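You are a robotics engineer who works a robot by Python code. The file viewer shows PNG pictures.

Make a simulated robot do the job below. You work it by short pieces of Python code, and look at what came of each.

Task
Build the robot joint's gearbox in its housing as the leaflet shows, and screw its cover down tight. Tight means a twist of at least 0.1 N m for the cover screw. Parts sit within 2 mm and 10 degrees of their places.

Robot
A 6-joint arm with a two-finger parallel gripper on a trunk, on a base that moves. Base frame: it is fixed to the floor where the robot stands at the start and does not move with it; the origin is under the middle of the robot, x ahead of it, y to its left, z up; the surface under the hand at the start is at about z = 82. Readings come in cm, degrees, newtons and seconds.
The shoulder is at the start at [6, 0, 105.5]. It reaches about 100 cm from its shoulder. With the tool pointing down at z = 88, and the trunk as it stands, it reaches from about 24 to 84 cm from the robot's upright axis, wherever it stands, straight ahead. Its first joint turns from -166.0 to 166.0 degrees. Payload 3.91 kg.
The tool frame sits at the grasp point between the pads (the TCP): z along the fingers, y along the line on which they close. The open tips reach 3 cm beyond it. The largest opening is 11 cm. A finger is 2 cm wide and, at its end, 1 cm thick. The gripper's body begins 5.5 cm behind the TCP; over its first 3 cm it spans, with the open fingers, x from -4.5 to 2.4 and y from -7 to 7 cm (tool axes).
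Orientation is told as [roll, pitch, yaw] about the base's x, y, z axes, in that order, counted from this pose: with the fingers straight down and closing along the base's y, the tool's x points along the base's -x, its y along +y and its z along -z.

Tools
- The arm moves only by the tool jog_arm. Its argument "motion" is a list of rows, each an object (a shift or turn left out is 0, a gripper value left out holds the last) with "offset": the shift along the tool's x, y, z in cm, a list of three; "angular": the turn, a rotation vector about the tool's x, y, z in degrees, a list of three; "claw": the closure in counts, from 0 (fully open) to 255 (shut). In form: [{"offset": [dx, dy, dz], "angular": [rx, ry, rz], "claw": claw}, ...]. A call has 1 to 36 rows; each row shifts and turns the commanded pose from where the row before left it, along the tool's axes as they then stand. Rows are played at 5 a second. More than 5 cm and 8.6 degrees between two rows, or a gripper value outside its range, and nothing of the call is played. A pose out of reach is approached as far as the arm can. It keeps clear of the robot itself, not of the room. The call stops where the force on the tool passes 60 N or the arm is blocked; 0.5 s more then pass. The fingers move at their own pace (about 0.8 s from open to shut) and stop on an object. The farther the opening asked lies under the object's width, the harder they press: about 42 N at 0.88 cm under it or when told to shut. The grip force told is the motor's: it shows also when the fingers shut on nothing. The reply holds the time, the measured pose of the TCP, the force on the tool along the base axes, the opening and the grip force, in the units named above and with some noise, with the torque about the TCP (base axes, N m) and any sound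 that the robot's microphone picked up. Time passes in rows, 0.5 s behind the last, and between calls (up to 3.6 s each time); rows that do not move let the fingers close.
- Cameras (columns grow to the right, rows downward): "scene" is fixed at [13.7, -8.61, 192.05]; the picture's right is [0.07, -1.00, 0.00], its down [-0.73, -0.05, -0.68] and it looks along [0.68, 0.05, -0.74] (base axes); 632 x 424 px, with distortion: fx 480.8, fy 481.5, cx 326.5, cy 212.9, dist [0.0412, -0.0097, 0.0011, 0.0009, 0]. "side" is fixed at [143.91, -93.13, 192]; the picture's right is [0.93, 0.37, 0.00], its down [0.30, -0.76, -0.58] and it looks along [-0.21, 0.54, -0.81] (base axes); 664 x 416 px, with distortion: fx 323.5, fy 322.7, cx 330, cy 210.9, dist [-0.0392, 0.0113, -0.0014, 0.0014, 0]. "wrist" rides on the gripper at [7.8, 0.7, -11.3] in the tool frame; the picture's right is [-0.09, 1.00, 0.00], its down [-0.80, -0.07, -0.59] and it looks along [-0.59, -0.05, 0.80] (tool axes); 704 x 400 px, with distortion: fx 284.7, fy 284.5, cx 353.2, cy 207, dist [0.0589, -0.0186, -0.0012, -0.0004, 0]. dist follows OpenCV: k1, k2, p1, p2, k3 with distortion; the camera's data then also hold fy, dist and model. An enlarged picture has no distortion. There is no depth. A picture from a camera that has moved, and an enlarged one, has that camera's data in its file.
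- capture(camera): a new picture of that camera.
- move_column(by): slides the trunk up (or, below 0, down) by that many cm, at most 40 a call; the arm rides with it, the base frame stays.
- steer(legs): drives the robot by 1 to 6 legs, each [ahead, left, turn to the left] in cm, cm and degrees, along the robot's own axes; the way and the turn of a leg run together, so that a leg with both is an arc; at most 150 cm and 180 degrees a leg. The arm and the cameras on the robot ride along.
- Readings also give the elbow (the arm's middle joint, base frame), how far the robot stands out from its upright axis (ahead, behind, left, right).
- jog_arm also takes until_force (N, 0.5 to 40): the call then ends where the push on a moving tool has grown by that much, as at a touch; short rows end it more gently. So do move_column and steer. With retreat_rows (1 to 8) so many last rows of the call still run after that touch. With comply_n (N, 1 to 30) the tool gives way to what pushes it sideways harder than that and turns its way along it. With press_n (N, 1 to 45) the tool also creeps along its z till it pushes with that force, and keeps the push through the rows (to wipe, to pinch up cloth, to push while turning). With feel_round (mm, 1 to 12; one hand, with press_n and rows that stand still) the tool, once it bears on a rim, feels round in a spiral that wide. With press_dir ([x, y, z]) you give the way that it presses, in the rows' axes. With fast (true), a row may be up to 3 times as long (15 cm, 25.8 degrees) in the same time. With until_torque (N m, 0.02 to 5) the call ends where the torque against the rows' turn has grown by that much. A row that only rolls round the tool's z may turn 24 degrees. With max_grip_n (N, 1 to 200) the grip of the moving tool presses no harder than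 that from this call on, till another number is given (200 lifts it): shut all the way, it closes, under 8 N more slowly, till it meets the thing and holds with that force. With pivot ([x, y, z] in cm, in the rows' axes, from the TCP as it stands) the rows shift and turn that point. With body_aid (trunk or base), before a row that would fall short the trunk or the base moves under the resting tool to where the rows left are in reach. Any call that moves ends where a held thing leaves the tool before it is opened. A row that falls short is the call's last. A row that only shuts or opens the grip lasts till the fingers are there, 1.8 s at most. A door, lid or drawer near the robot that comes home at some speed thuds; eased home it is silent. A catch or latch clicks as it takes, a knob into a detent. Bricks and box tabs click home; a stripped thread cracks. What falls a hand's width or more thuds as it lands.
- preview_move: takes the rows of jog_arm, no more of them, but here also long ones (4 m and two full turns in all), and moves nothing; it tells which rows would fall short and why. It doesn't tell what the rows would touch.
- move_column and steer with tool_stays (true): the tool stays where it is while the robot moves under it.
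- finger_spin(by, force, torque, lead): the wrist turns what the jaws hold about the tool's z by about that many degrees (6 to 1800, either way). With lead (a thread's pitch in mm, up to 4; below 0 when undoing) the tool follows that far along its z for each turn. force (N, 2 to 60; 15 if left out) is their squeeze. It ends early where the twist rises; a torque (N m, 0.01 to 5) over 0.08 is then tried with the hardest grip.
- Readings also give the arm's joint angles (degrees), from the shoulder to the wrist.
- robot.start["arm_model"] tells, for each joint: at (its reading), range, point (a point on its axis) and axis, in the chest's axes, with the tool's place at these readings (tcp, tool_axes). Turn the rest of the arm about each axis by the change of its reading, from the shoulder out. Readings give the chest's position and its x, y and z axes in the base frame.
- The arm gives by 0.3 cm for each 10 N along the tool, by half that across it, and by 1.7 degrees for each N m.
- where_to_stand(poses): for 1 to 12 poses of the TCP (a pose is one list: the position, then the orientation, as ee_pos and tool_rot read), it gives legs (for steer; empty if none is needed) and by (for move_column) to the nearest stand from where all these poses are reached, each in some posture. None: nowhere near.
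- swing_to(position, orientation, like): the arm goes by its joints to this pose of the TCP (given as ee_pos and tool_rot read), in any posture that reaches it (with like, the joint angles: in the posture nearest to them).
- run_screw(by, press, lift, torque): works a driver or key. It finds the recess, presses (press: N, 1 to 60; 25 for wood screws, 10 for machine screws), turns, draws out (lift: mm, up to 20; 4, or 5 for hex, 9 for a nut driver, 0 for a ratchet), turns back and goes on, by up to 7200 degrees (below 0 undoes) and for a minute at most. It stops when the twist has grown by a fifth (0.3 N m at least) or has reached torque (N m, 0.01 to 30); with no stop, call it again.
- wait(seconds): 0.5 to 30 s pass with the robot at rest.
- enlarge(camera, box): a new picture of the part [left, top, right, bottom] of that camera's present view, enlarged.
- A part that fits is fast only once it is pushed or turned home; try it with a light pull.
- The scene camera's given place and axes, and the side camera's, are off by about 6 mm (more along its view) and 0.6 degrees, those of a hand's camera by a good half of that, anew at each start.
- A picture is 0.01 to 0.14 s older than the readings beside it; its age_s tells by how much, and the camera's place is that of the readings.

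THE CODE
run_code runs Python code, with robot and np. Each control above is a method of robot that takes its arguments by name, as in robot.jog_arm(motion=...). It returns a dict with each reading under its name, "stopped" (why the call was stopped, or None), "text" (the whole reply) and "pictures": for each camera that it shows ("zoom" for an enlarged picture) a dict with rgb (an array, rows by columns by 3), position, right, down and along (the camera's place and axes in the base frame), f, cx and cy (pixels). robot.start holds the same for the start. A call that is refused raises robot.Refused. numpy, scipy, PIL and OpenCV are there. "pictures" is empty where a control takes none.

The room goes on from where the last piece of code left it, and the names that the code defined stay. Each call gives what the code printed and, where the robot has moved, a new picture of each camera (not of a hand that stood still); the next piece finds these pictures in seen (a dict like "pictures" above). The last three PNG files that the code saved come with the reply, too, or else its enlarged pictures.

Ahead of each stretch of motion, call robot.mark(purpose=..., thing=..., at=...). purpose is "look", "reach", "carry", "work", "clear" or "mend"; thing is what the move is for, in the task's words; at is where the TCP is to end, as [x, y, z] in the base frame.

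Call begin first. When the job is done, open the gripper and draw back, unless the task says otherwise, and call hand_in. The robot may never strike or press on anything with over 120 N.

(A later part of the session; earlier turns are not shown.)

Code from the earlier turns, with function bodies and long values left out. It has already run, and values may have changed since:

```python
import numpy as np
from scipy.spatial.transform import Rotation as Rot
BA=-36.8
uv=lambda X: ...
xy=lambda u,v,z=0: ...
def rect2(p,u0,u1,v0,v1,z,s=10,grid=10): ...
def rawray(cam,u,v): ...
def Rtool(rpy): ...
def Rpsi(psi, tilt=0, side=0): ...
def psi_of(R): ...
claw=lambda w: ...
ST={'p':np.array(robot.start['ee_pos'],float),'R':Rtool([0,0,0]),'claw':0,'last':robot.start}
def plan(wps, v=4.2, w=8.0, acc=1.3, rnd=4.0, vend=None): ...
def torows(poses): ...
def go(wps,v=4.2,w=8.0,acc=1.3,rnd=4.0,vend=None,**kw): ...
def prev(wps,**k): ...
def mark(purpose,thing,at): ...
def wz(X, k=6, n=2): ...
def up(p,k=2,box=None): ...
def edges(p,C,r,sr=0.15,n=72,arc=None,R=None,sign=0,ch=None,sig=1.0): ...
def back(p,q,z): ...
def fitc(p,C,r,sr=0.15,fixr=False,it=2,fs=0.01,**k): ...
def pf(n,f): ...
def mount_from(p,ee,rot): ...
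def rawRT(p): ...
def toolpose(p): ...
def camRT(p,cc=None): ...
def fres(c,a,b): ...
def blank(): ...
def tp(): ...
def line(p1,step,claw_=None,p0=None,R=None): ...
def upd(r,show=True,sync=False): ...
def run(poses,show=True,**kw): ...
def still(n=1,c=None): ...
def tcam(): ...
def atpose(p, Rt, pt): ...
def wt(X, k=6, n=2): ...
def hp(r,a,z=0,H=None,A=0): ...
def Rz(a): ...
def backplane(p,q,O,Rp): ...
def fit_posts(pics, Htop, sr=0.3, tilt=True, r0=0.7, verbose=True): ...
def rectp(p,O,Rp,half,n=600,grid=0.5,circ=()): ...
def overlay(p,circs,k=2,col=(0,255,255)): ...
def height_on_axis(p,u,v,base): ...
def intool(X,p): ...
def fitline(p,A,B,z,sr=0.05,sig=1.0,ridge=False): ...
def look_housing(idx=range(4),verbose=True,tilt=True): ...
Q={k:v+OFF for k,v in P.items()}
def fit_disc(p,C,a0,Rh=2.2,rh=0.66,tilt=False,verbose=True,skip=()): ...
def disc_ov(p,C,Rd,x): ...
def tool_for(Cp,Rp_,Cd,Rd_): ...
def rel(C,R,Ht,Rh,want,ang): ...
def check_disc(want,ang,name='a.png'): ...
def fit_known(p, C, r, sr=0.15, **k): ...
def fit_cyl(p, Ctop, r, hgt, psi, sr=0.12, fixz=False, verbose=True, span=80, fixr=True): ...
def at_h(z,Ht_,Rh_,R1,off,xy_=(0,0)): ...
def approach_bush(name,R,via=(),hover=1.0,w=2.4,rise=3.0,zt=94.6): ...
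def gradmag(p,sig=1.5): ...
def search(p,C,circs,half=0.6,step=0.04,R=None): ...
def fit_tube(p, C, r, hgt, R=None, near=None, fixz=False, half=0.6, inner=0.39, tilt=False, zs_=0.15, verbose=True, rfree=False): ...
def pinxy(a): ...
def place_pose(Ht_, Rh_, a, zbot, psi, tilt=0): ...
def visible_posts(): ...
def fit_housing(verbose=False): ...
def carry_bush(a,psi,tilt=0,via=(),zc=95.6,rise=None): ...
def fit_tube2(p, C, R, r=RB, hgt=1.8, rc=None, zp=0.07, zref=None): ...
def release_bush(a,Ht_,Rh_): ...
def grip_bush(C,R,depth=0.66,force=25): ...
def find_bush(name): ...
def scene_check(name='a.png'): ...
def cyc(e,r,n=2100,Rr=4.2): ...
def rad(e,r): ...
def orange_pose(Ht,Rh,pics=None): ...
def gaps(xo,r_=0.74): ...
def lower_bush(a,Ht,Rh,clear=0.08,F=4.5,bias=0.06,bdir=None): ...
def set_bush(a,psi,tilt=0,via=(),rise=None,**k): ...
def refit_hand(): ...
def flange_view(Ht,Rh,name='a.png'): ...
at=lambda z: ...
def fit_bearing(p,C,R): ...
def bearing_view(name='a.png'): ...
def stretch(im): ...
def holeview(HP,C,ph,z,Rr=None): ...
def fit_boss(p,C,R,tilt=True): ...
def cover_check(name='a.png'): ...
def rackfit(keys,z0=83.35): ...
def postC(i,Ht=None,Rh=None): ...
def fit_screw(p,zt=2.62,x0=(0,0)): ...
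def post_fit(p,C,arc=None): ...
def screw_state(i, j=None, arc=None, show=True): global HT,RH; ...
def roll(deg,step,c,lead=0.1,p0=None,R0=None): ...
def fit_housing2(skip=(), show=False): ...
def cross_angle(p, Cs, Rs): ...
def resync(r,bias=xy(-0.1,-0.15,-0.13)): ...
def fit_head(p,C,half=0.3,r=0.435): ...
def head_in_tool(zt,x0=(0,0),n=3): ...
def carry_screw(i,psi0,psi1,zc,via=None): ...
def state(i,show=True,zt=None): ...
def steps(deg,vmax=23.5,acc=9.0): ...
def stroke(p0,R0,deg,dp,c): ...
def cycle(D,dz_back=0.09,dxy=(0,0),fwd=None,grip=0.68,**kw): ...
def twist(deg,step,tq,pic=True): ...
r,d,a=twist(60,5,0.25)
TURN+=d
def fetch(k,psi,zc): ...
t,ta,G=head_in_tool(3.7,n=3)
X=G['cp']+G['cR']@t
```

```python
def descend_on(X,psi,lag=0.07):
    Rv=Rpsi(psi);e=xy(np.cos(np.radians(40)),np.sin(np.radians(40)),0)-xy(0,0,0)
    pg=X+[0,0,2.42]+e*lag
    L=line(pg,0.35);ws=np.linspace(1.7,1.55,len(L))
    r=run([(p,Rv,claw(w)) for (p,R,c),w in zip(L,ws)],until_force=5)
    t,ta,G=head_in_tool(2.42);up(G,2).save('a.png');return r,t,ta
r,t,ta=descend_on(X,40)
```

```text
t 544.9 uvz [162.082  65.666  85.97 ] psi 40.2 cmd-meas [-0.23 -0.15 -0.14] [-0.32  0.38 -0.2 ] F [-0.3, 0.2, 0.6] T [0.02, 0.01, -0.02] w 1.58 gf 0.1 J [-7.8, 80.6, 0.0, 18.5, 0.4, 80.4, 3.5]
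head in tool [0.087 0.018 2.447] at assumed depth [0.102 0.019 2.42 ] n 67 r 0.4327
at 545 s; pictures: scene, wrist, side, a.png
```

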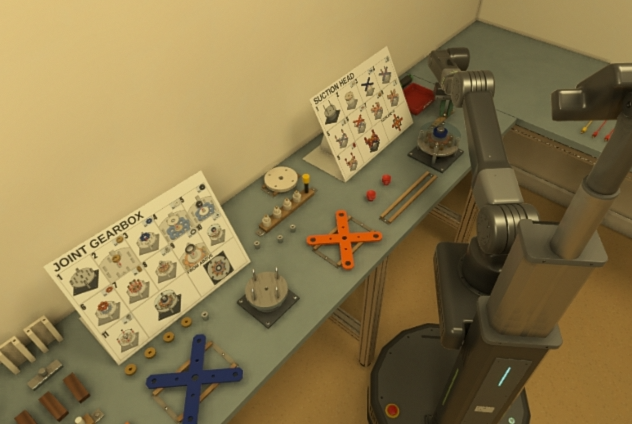

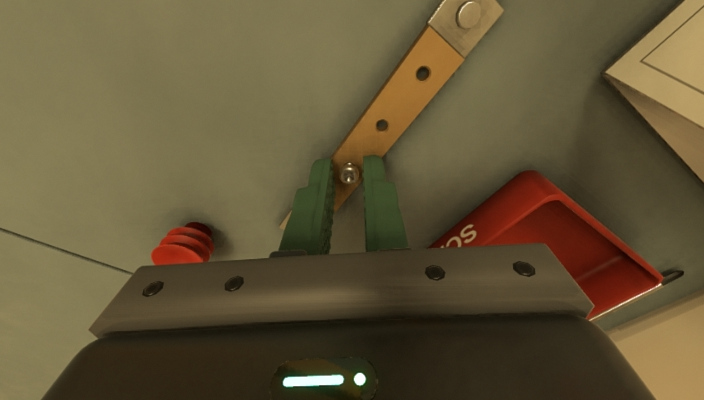

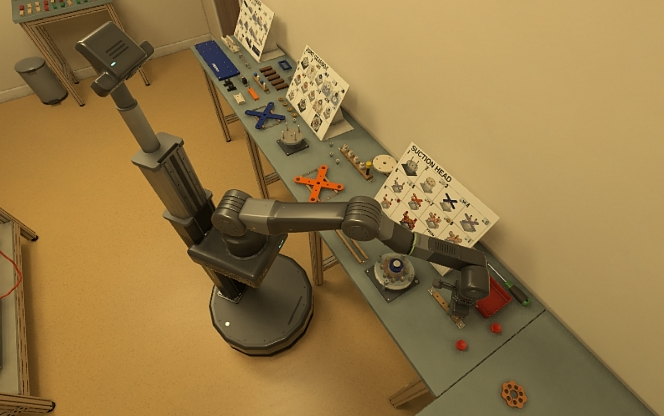

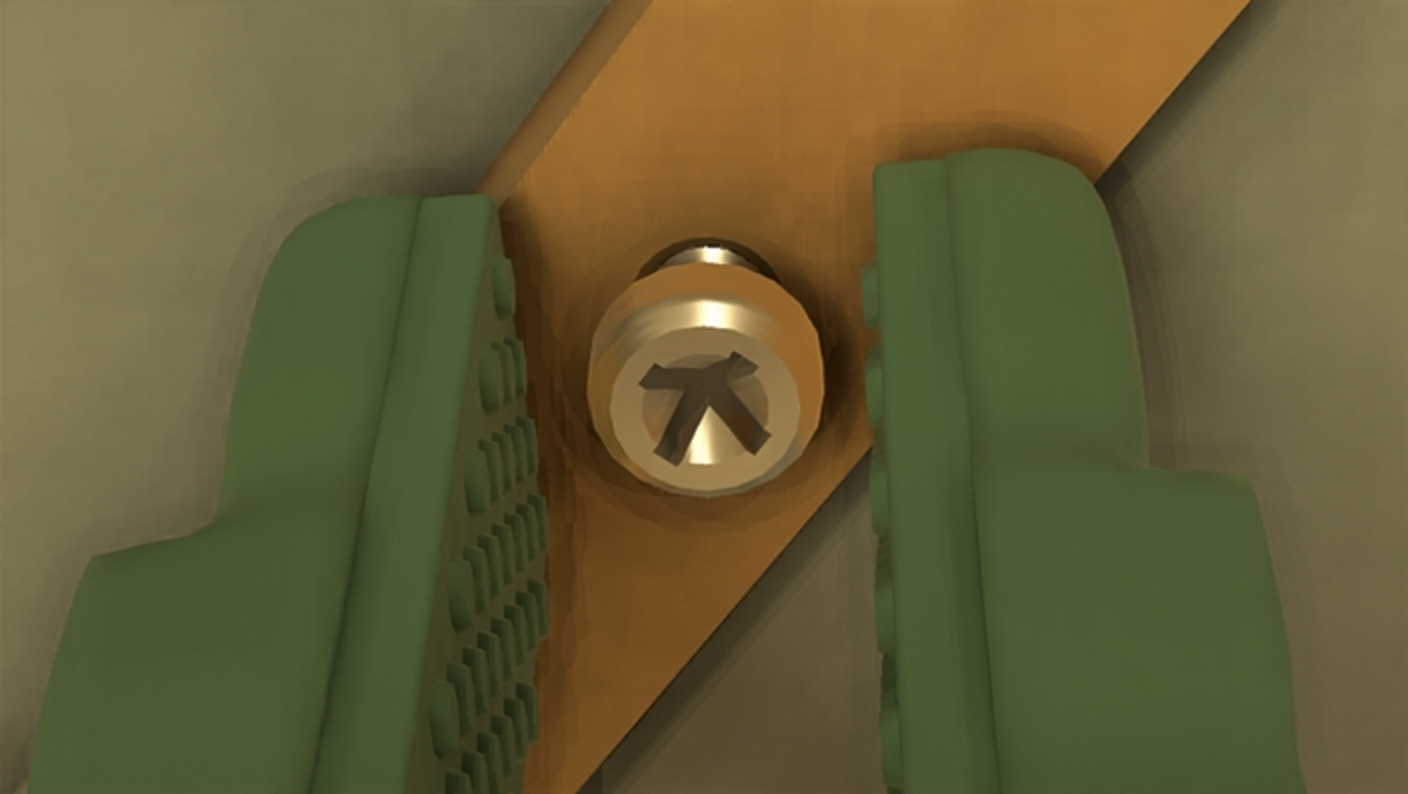

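```python
HT=xy(141.24,56.58,90.30);RH=Rot.from_rotvec(np.radians([0,0.1,-0.45])).as_matrix()@Rz(BA)
R0=ST['R'];pg=ST['p']+R0@[0.07,0.01,0.02]
r=run([(pg,R0,claw(1.45)),(pg,R0,claw(1.45)),(pg,R0,255),(pg,R0,255)],max_grip_n=20)
t,ta,G=head_in_tool(2.42)
if 0.85<r['width']<1.15:
    r=carry_screw(1,40,213,96.8)
    Ht,Rh=fit_housing2(skip=[0,2])
    t,ta,G=head_in_tool(2.42);print('post in tool',intool(postC(1,Ht,Rh),G));Cs,Rs=fit_screw(G,2.42);up(G,2).save('a.png')
```

```text
t 546.5 uvz [161.972  65.646  86.02 ] psi 40.2 cmd-meas [-0.18 -0.17 -0.21] [-0.42  0.28 -0.2 ] F [0.6, 1.0, -0.4] T [-0.01, 0.0, -0.01] w 0.99 gf 17.6 J [-7.9, 80.7, 0.0, 18.3, 0.4, 80.7, 3.6]
['mean force: [0.0, -0.05, 0.06]']
head in tool [ 0.049 -0.01   2.393] at assumed depth [ 0.033 -0.011  2.42 ] n 40 r 0.4344
t 552.4 uvz [139.044  62.306  95.74 ] psi -146.6 cmd-meas [-0.13  0.02 -0.29] [-0.19  0.11 -0.4 ] F [-0.2, 0.0, -0.1] T [0.0, 0.03, 0.04] w 0.99 gf 17.8 J [-21.2, 47.9, 0.0, 71.0, 0.2, 60.8, -156.3]
housing [141.326  56.734  90.279] rot [-0.393  0.218 -0.316] {1: 49, 3: 72} med 0.0008
head in tool [ 0.067 -0.01   2.373] at assumed depth [ 0.04  -0.013  2.42 ] n 70 r 0.4350
post in tool [ 0.141 -0.085  5.215]
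screw in tool xy [ 0.04  -0.013] tilt [-0.045  0.482] r 0.43600254590601617 med 0.0013
at 552 s; pictures: scene, wrist, side, a.png
```

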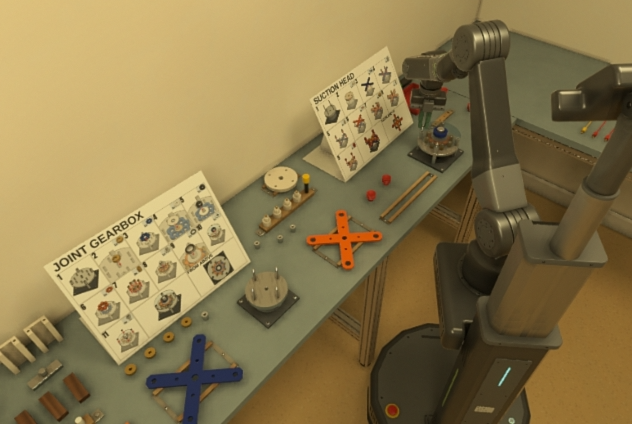

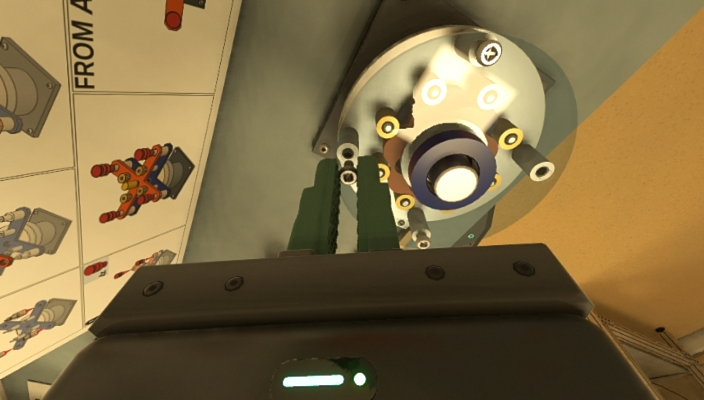

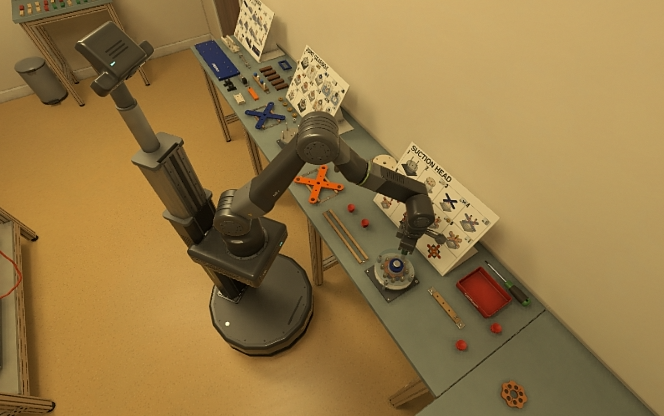

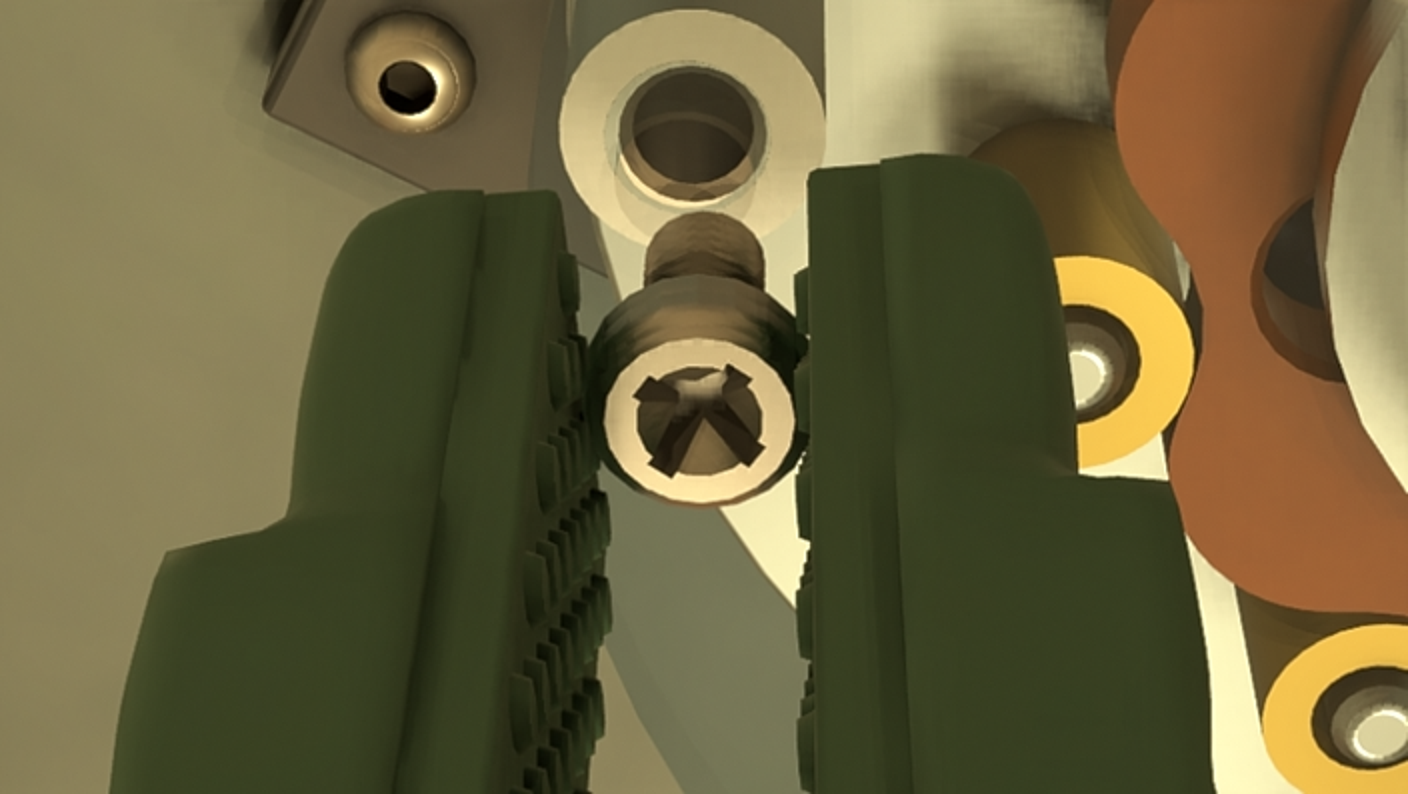

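```python
def insert(dx,dy,dz):
    p0=ST['p'].copy();R0=ST['R'].copy()
    pa=p0+R0@[dx,dy,0.2];pb=p0+R0@[dx,dy,dz-0.3];pc=p0+R0@[dx,dy,dz+0.02]
    r=run([(pa,R0,255)]+line(pb,0.28,p0=pa)+line(pc,0.08,p0=pb),until_force=3)
    print('went',((ST['p']-p0)@R0).round(2));return r
HT,RH=Ht,Rh
r=insert(0.09,-0.085,1.325)
t,h,G=state(1,zt=2.4)
```

```text
t 554.5 uvz [139.108  62.254  94.32 ] psi -146.7 cmd-meas [-0.17  0.19  0.  ] [-0.29  0.12 -0.3 ] F [0.1, 1.5, 0.5] T [0.03, 0.01, -0.01] w 0.99 gf 17.8 J [-21.2, 48.9, 0.0, 71.3, 0.3, 59.4, -156.3]
["stopped in row 8: the force on the tool changed by as much as was asked; the commanded pose now lies on the row's line, as far along as the tool got"]
went [ 0.09 -0.08  1.13]
housing [141.32   56.729  90.457] rot [-0.395  0.195 -0.485] {0: 46, 3: 72} med 0.0009
post in tool [ 0.066 -0.003  3.91 ] n 115 head [ 0.068 -0.012  2.42 ] head above post 1.49 tips above cover 0.31 cross 7.1
at 555 s; pictures: scene, wrist, side, a.png
```

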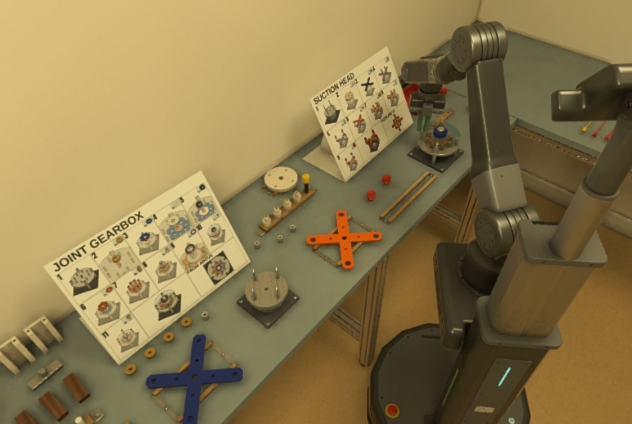

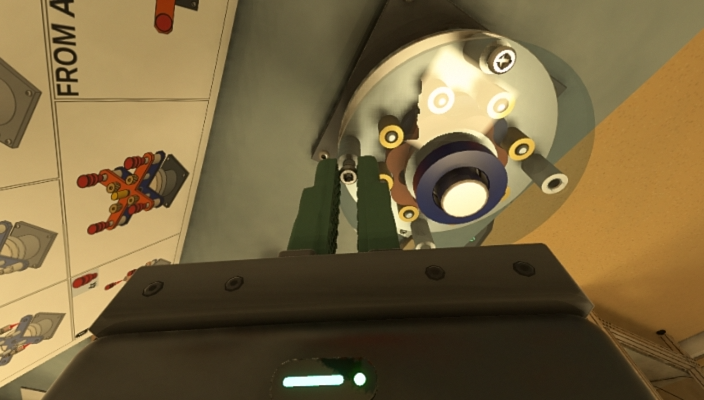

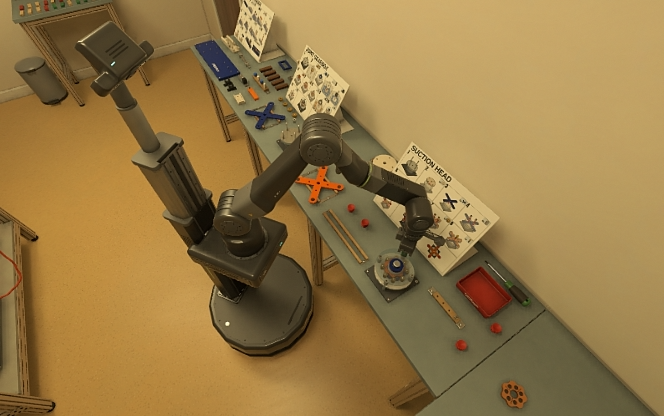

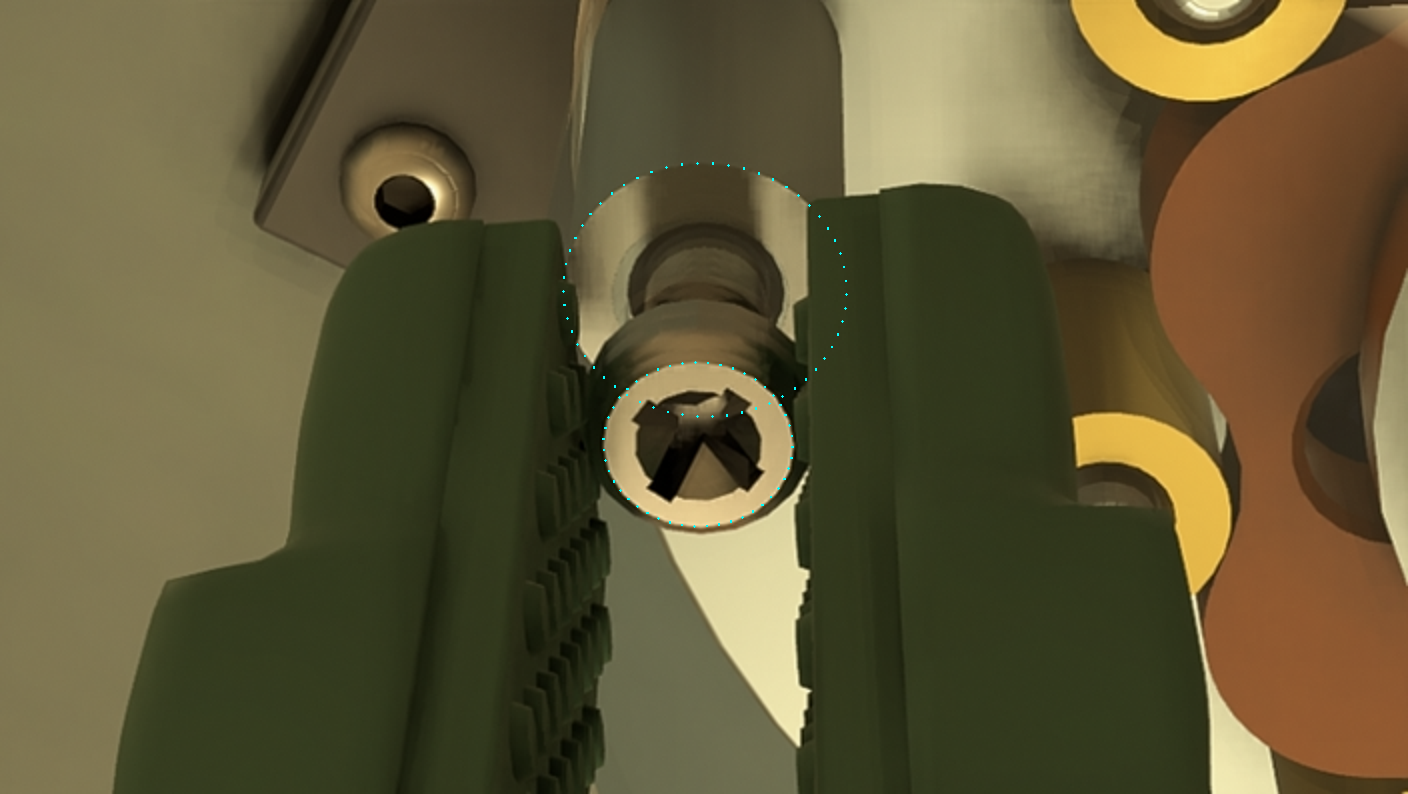

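```python
def rundown(e,dzs):
    global TURN
    mark('work','cover screw',ST['p']-[0,0,0.25])
    p0=ST['p'].copy();R0=ST['R'].copy();e=np.array([e[0],e[1],0]);F=np.array(ST['last']['ft_force']);F[2]=0
    Cw=p0+R0@e;j0=ST['last']['joint angles'][-1];D=164-j0;TURN=D
    ps=[(Cw+0.012*F*s-(R0@Rz(D*s))@e+[0,0,-0.1*D*s/360],R0@Rz(D*s),255) for s in steps(D)]
    r=run(ps,until_torque=0.15)
    if r['stopped']:return r
    off=(ST['R']@e)[:2]
    for k,dz in enumerate(dzs):
        F=np.array(r['ft_force'])[:2]
        r=cycle(328,dz,(off if k==0 else 0)+np.clip(0.005*F,-0.02,0.02));TURN+=328
        if r['stopped'] or abs(r['ft_force'][2])>8 or np.hypot(*r['ft_force'][:2])>12: break
    return r
r=rundown((0.055,0),[0.06,0.09,0.09,0.06]);print(TURN)
t,ta,G=head_in_tool(2.6);up(G,2).save('a.png')
```

```text
t 558.1 uvz [139.086  62.4    94.28 ] psi -106.7 cmd-meas [-0.12  0.04 -0.05] [-0.14  0.02 -0.6 ] F [0.3, -1.8, 2.1] T [-0.05, -0.02, -0.04] w 0.99 gf 17.6 J [-21.2, 49.1, 0.0, 71.2, 0.3, 59.5, 163.8]
t 566.3 uvz [139.122  62.302  94.16 ] psi -107.1 cmd-meas [-0.14  0.18  0.04] [-0.18  0.24 -0.2 ] F [1.8, 2.3, 2.5] T [0.01, 0.03, 0.03] w 0.99 gf 22.9 J [-21.3, 49.2, 0.0, 71.3, 0.1, 59.2, 164.4]
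t 574.3 uvz [139.128  62.294  94.17 ] psi -107.1 cmd-meas [-0.14  0.21  0.03] [-0.18  0.24 -0.2 ] F [0.6, -0.4, 2.7] T [-0.01, 0.04, 0.03] w 0.98 gf 24.2 J [-21.3, 49.2, 0.0, 71.3, 0.1, 59.2, 164.3]
t 582.7 uvz [139.124  62.316  94.15 ] psi -107.1 cmd-meas [-0.14  0.18  0.05] [-0.15  0.38 -0.2 ] F [-0.9, 1.4, 0.4] T [0.11, 0.03, 0.01] w 0.99 gf 23.5 J [-21.3, 49.1, 0.0, 71.4, 0.1, 59.0, 164.4]
t 590.7 uvz [139.024  62.266  94.03 ] psi -107.0 cmd-meas [-0.04  0.24  0.14] [-0.1 -0.2 -0.3] F [-4.1, -0.2, 2.8] T [-0.05, 0.06, 0.0] w 0.98 gf 23.2 J [-21.2, 49.4, 0.0, 71.1, 0.2, 59.6, 164.2]
1632.3
head in tool [ 0.138 -0.008  2.584] at assumed depth [ 0.129 -0.008  2.6  ] n 72 r 0.4340
at 591 s; pictures: scene, wrist, side, a.png
```

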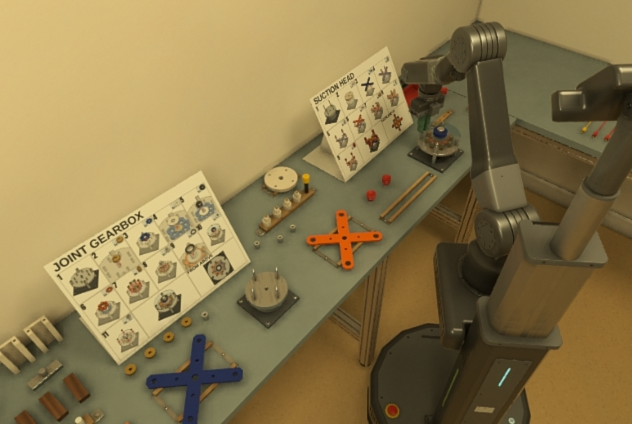

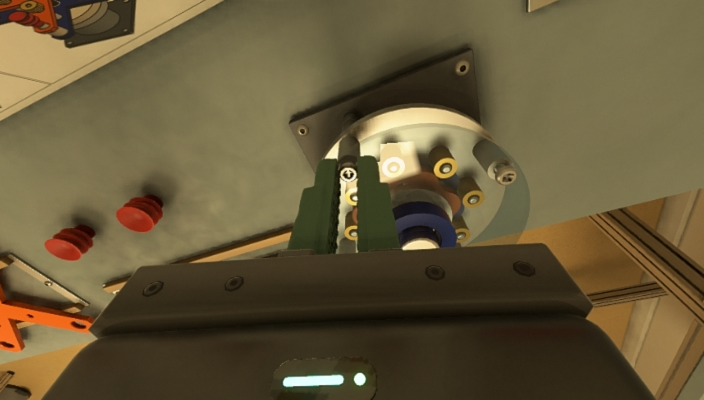

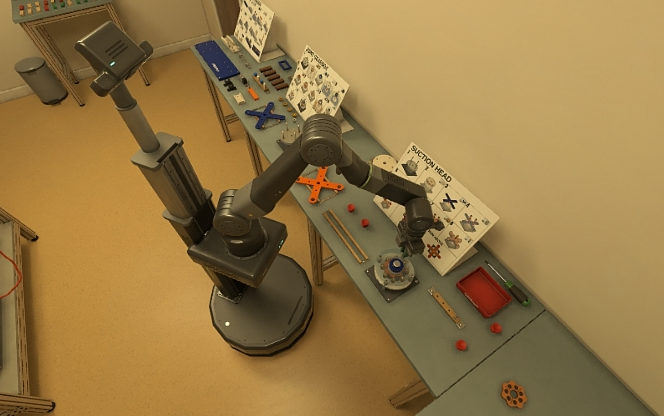

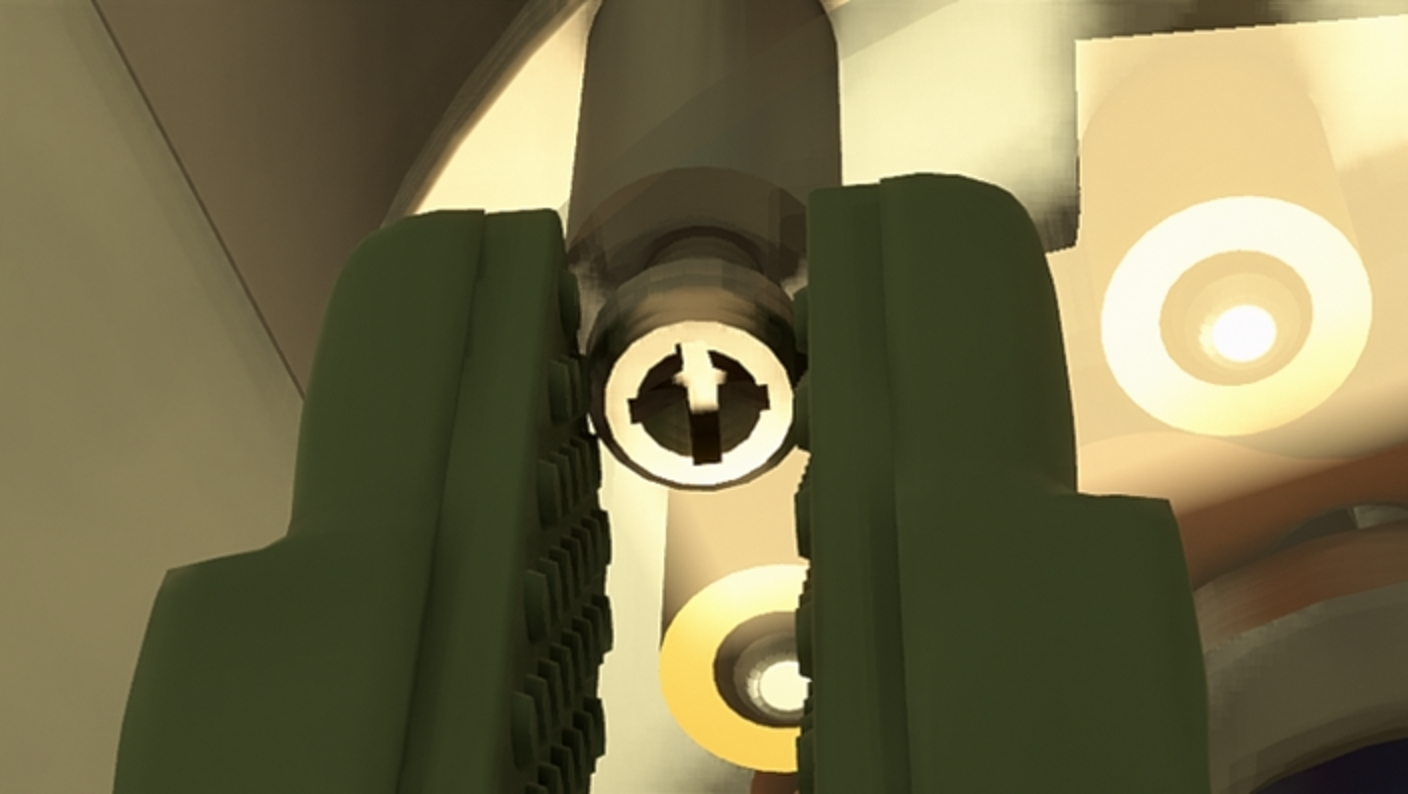

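```python
def windback(D,dp):
    p0=ST['p'].copy();R0=ST['R'].copy()
    return run([(p0,R0,claw(1.6))]+stroke(p0,R0,-D,np.array(dp),claw(1.6)),max_grip_n=200)
e41=xy(np.cos(np.radians(45)),np.sin(np.radians(45)),0)-xy(0,0,0)
r=windback(320,e41*0.04+[0,0,0.01])
t,ta,G=head_in_tool(2.6)
t,h,G=state(1,zt=2.6)
```

```text
t 595.1 uvz [139.006  62.29   94.02 ] psi -146.6 cmd-meas [0.   0.24 0.16] [-0.11 -0.09 -0.7 ] F [-2.6, 1.2, 3.6] T [-0.02, 0.08, -0.03] w 1.58 gf 0.1 J [-21.2, 49.3, 0.0, 71.2, 0.2, 59.4, -156.2]
head in tool [ 0.107 -0.033  2.587] at assumed depth [ 0.1   -0.033  2.6  ] n 72 r 0.4339
housing [141.46   56.876  90.556] rot [-0.347  0.323  0.194] {0: 46, 3: 72} med 0.0010
post in tool [ 0.08  -0.03   3.665] n 112 head [ 0.082 -0.036  2.63 ] head above post 1.04 tips above cover 0.07 cross 14.6
at 595 s; pictures: scene, wrist, side, a.png
```

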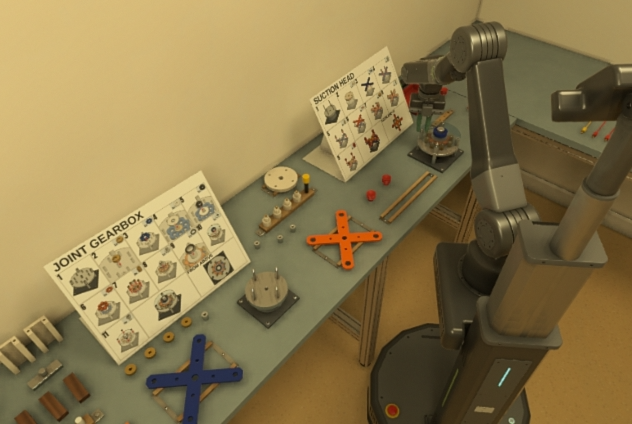

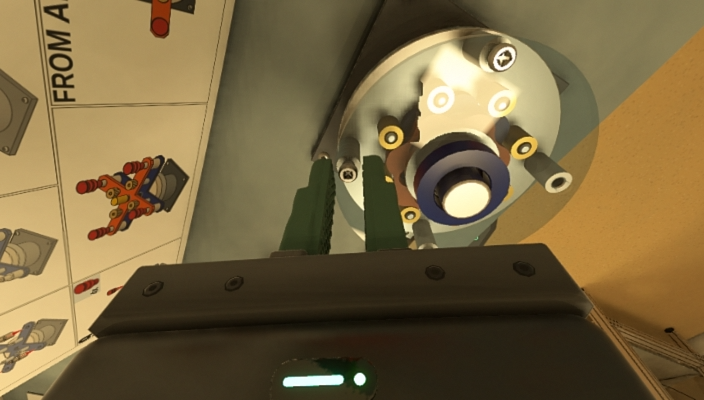

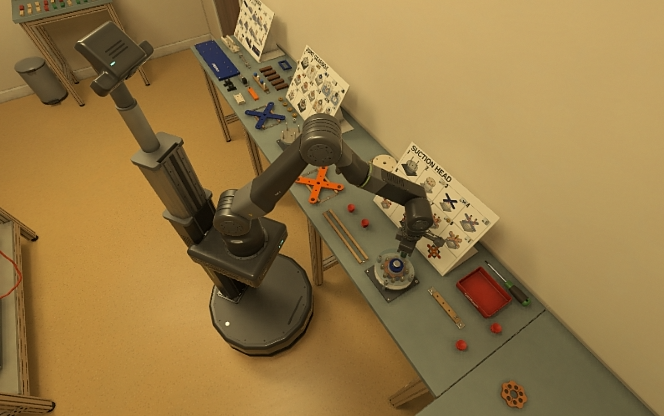

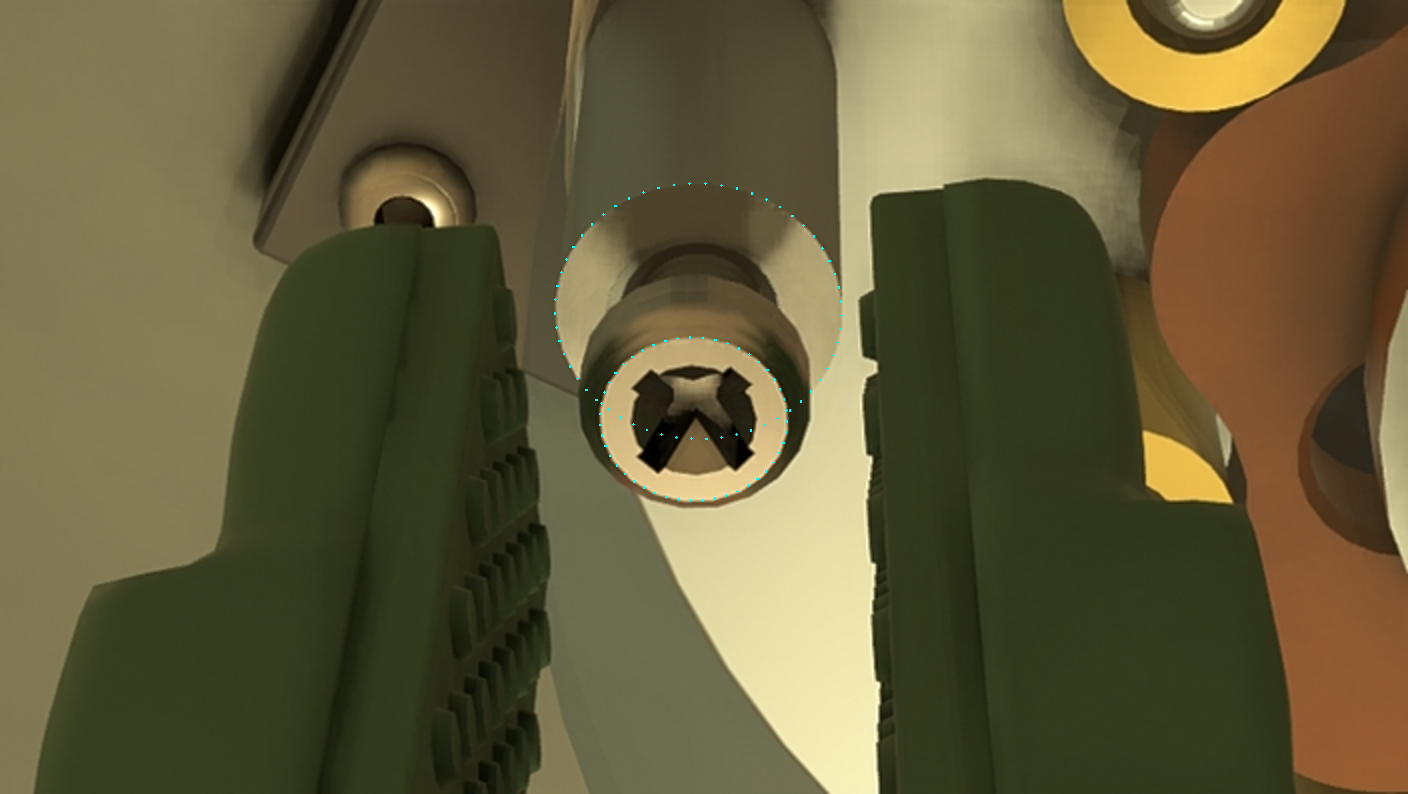

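```python
R0=ST['R'].copy();pa=ST['p']+R0@[0.04,-0.02,-0.11]
ps=[(pa,R0,claw(1.5)),(pa,R0,255),(pa,R0,255)]+stroke(pa,R0,100,np.zeros(3),255)
r=run(ps);TURN+=100
t,ta,G=head_in_tool(2.62);a=cross_angle(G,G['cp']+G['cR']@ta,None);print('cross %.1f'%a,'cross in hand %.1f'%((a+psi_of(ST['R']))%90))
r,d,a=twist(150,7,0.15);TURN+=d;print(TURN)
```

```text
t 597.6 uvz [139.052  62.312  94.03 ] psi 113.1 cmd-meas [-0.02  0.26  0.26] [ 0.17  0.27 -0.4 ] F [-0.1, -1.2, 0.3] T [-0.09, 0.0, 0.0] w 0.95 gf 41.8 J [-21.4, 49.2, 0.0, 71.5, -0.2, 59.0, -55.8]
head in tool [-0.065 -0.01   2.656] at assumed depth [-0.045 -0.009  2.62 ] n 41 r 0.4324
cross 24.4 cross in hand 47.1
t 601.2 uvz [139.03   62.308  94.04 ] psi 25.4 cmd-meas [0.   0.26 0.25] [-0.04 -0.15 80.48] F [-0.5, -2.0, 0.8] T [-0.05, 0.03, 0.0] w 0.95 gf 41.8 J [-21.3, 49.3, 0.0, 71.2, 0.1, 59.4, 31.9]
['stopped in row 14: the torque grew by the amount asked; the commanded pose is now the measured one']
head in tool [-0.038 -0.009  2.676] at assumed depth [-0.007 -0.006  2.62 ] n 46 r 0.4318
hand turned 87.7 cross 16.9 cross in hand 41.9
1820.0
at 601 s; pictures: scene, wrist, side, a.png
```

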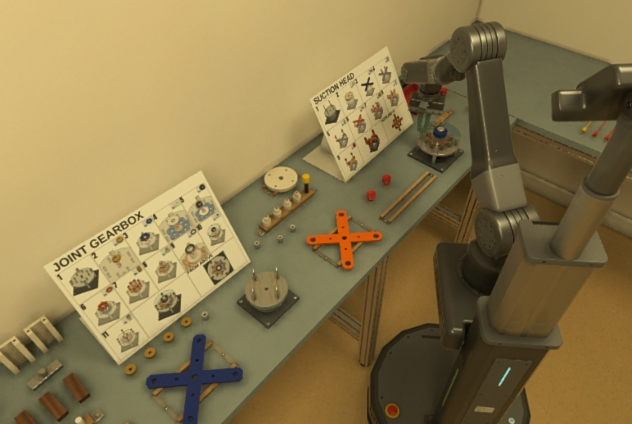

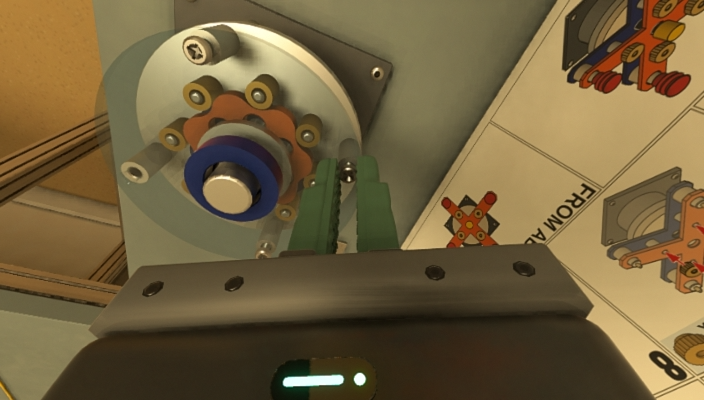

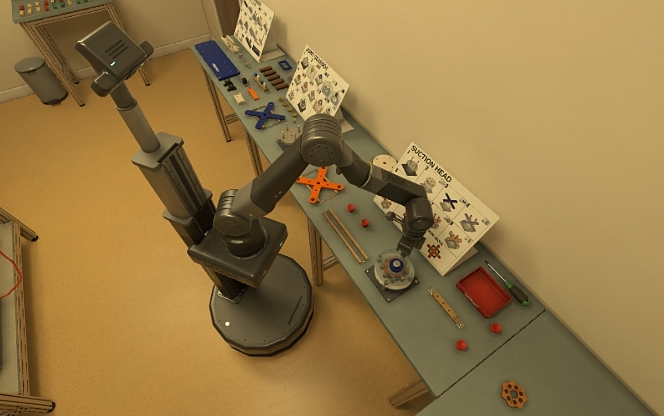

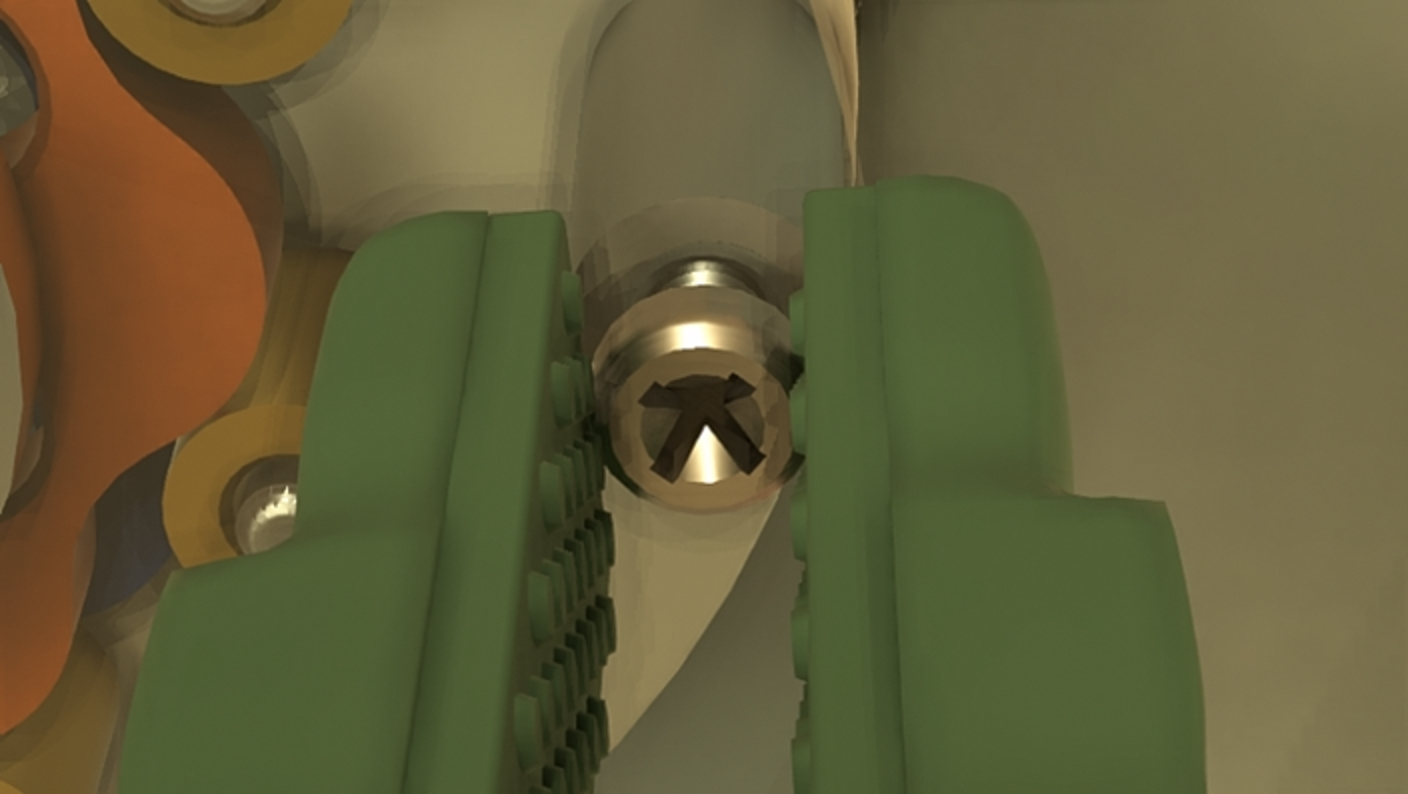

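```python
r,d,a=twist(50,5,0.25);TURN+=d;print(TURN)
```

```text
t 604.6 uvz [139.038  62.364  94.12 ] psi -24.2 cmd-meas [-0.01  0.21  0.17] [-0.1  0.4 -0.8] F [3.4, 1.2, -0.2] T [0.05, -0.03, 0.12] w 0.86 gf 42.4 J [-21.3, 49.0, 0.0, 71.5, 0.0, 58.9, 81.5]
head in tool [0.306 0.017 2.123] at assumed depth [ 0.027 -0.008  2.62 ] n 36 r 0.4495
hand turned 49.6 cross 43.8 cross in hand 19.2
1869.6
at 605 s; pictures: scene, wrist, side, a.png
```

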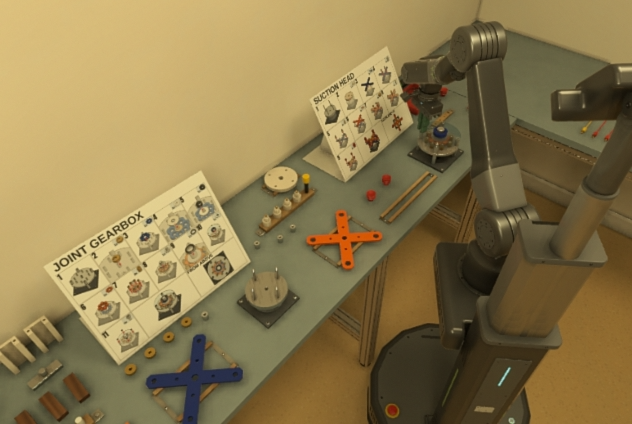

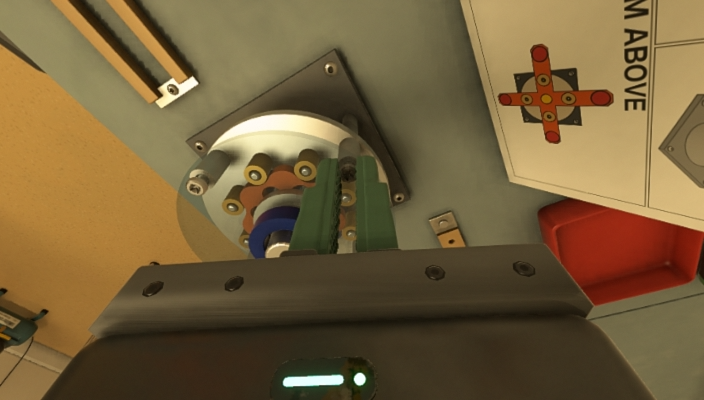

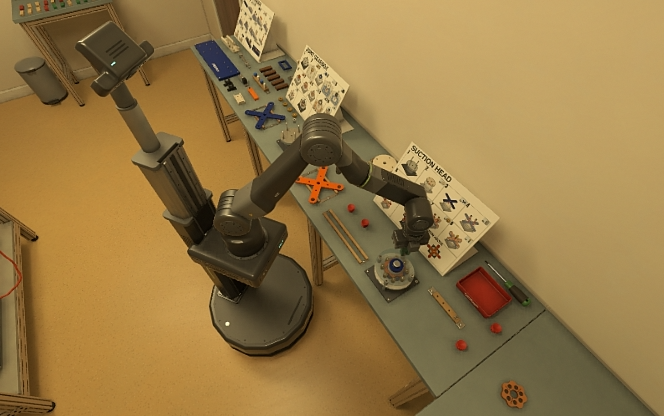

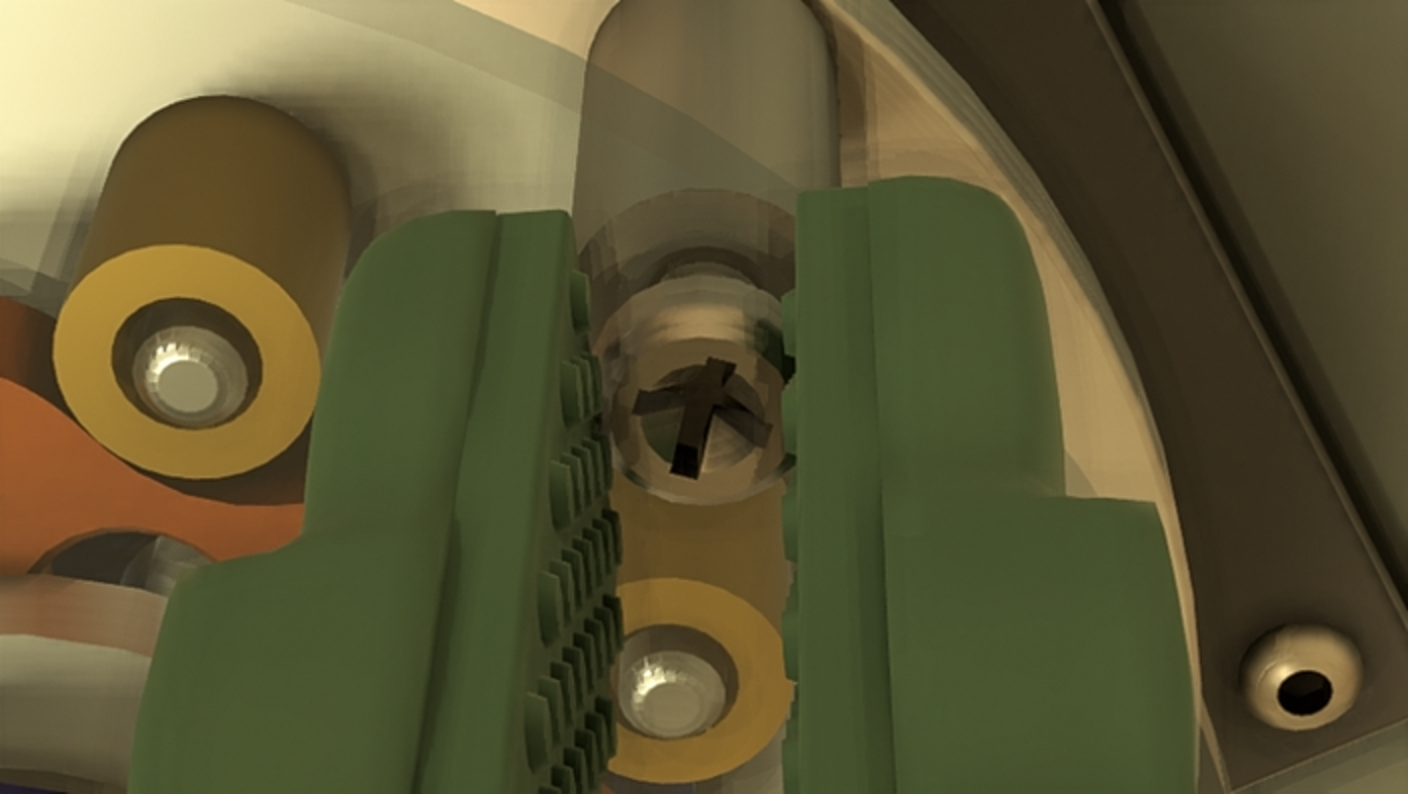

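```python
resync(r,xy(-0.05,-0.05,0.0))
for z in [97,92,87.2,85.9]:
    tgt=np.r_[Q['sc3'][:2],z]
    rows=torows([(tgt,Rpsi(60),claw(1.8))])
    print(z,robot.preview_move(motion=rows)['text'])
print(robot.start['arm_model'])
blank()
```

```text
97 would fall short: row 1 (row 1: joint 3 at its end (1 is at the shoulder); short by 1.0 cm and 3.0 degrees; no clear posture reaches the last pose from here; it does with the base 10.0 cm ahead and 0.0 to the left; it does with the tool turned by [12.0, -28.0, 0.0] degrees about the base axes; with body_aid the robot looks for a place from which the rows are in reach)
92 every row is in reach
87.2 every row is in reach
85.9 every row is in reach
{'at': [-58.64, 24.95, 0.0, 89.43, 0.0, 65.63, 58.63], 'range': [[-164.0, 164.0], [-84.0, 118.0], [0.0, 0.0], [2.0, 152.0], [-164.0, 164.0], [-115.0, 115.0], [-172.0, 172.0]], 'point': [[5.97, -0.1, -17.99], [5.97, -0.12, 0.01], [8.8, 4.51, 11.72], [13.04, 11.45, 41.13], [17.43, 18.66, 31.83], [34.59, 34.32, 21.75], [34.6, 34.33, 14.75]], 'axis': [[0.0003, 0.0011, -1.0], [-0.8539, 0.5205, 0.0004], [0.0, 0.0, 0.0], [-0.8539, 0.5205, 0.0004], [0.4742, 0.7782, -0.4117], [-0.8539, 0.5205, 0.0003], [0.0003, 0.0011, -1.0]], 'slides': [False, False, False, False, False, False, False], 'tcp': [34.6, 34.34, 1.25], 'tool_axes': [[-1.0, -0.0001, -0.0003], [-0.0001, 1.0, 0.0011], [0.0003, 0.0011, -1.0]]}
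at 605 s; pictures: scene, wrist, side, z.png
```

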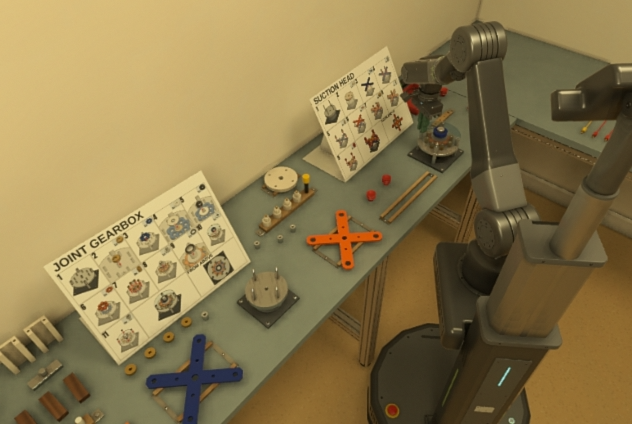

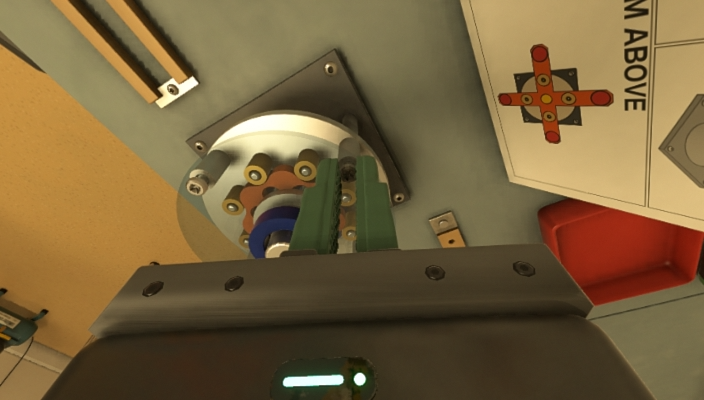

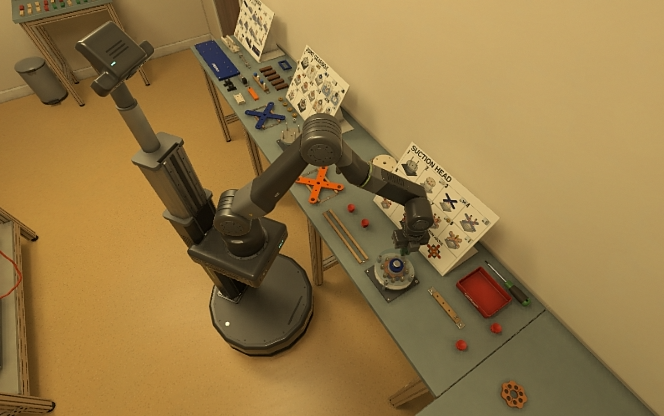

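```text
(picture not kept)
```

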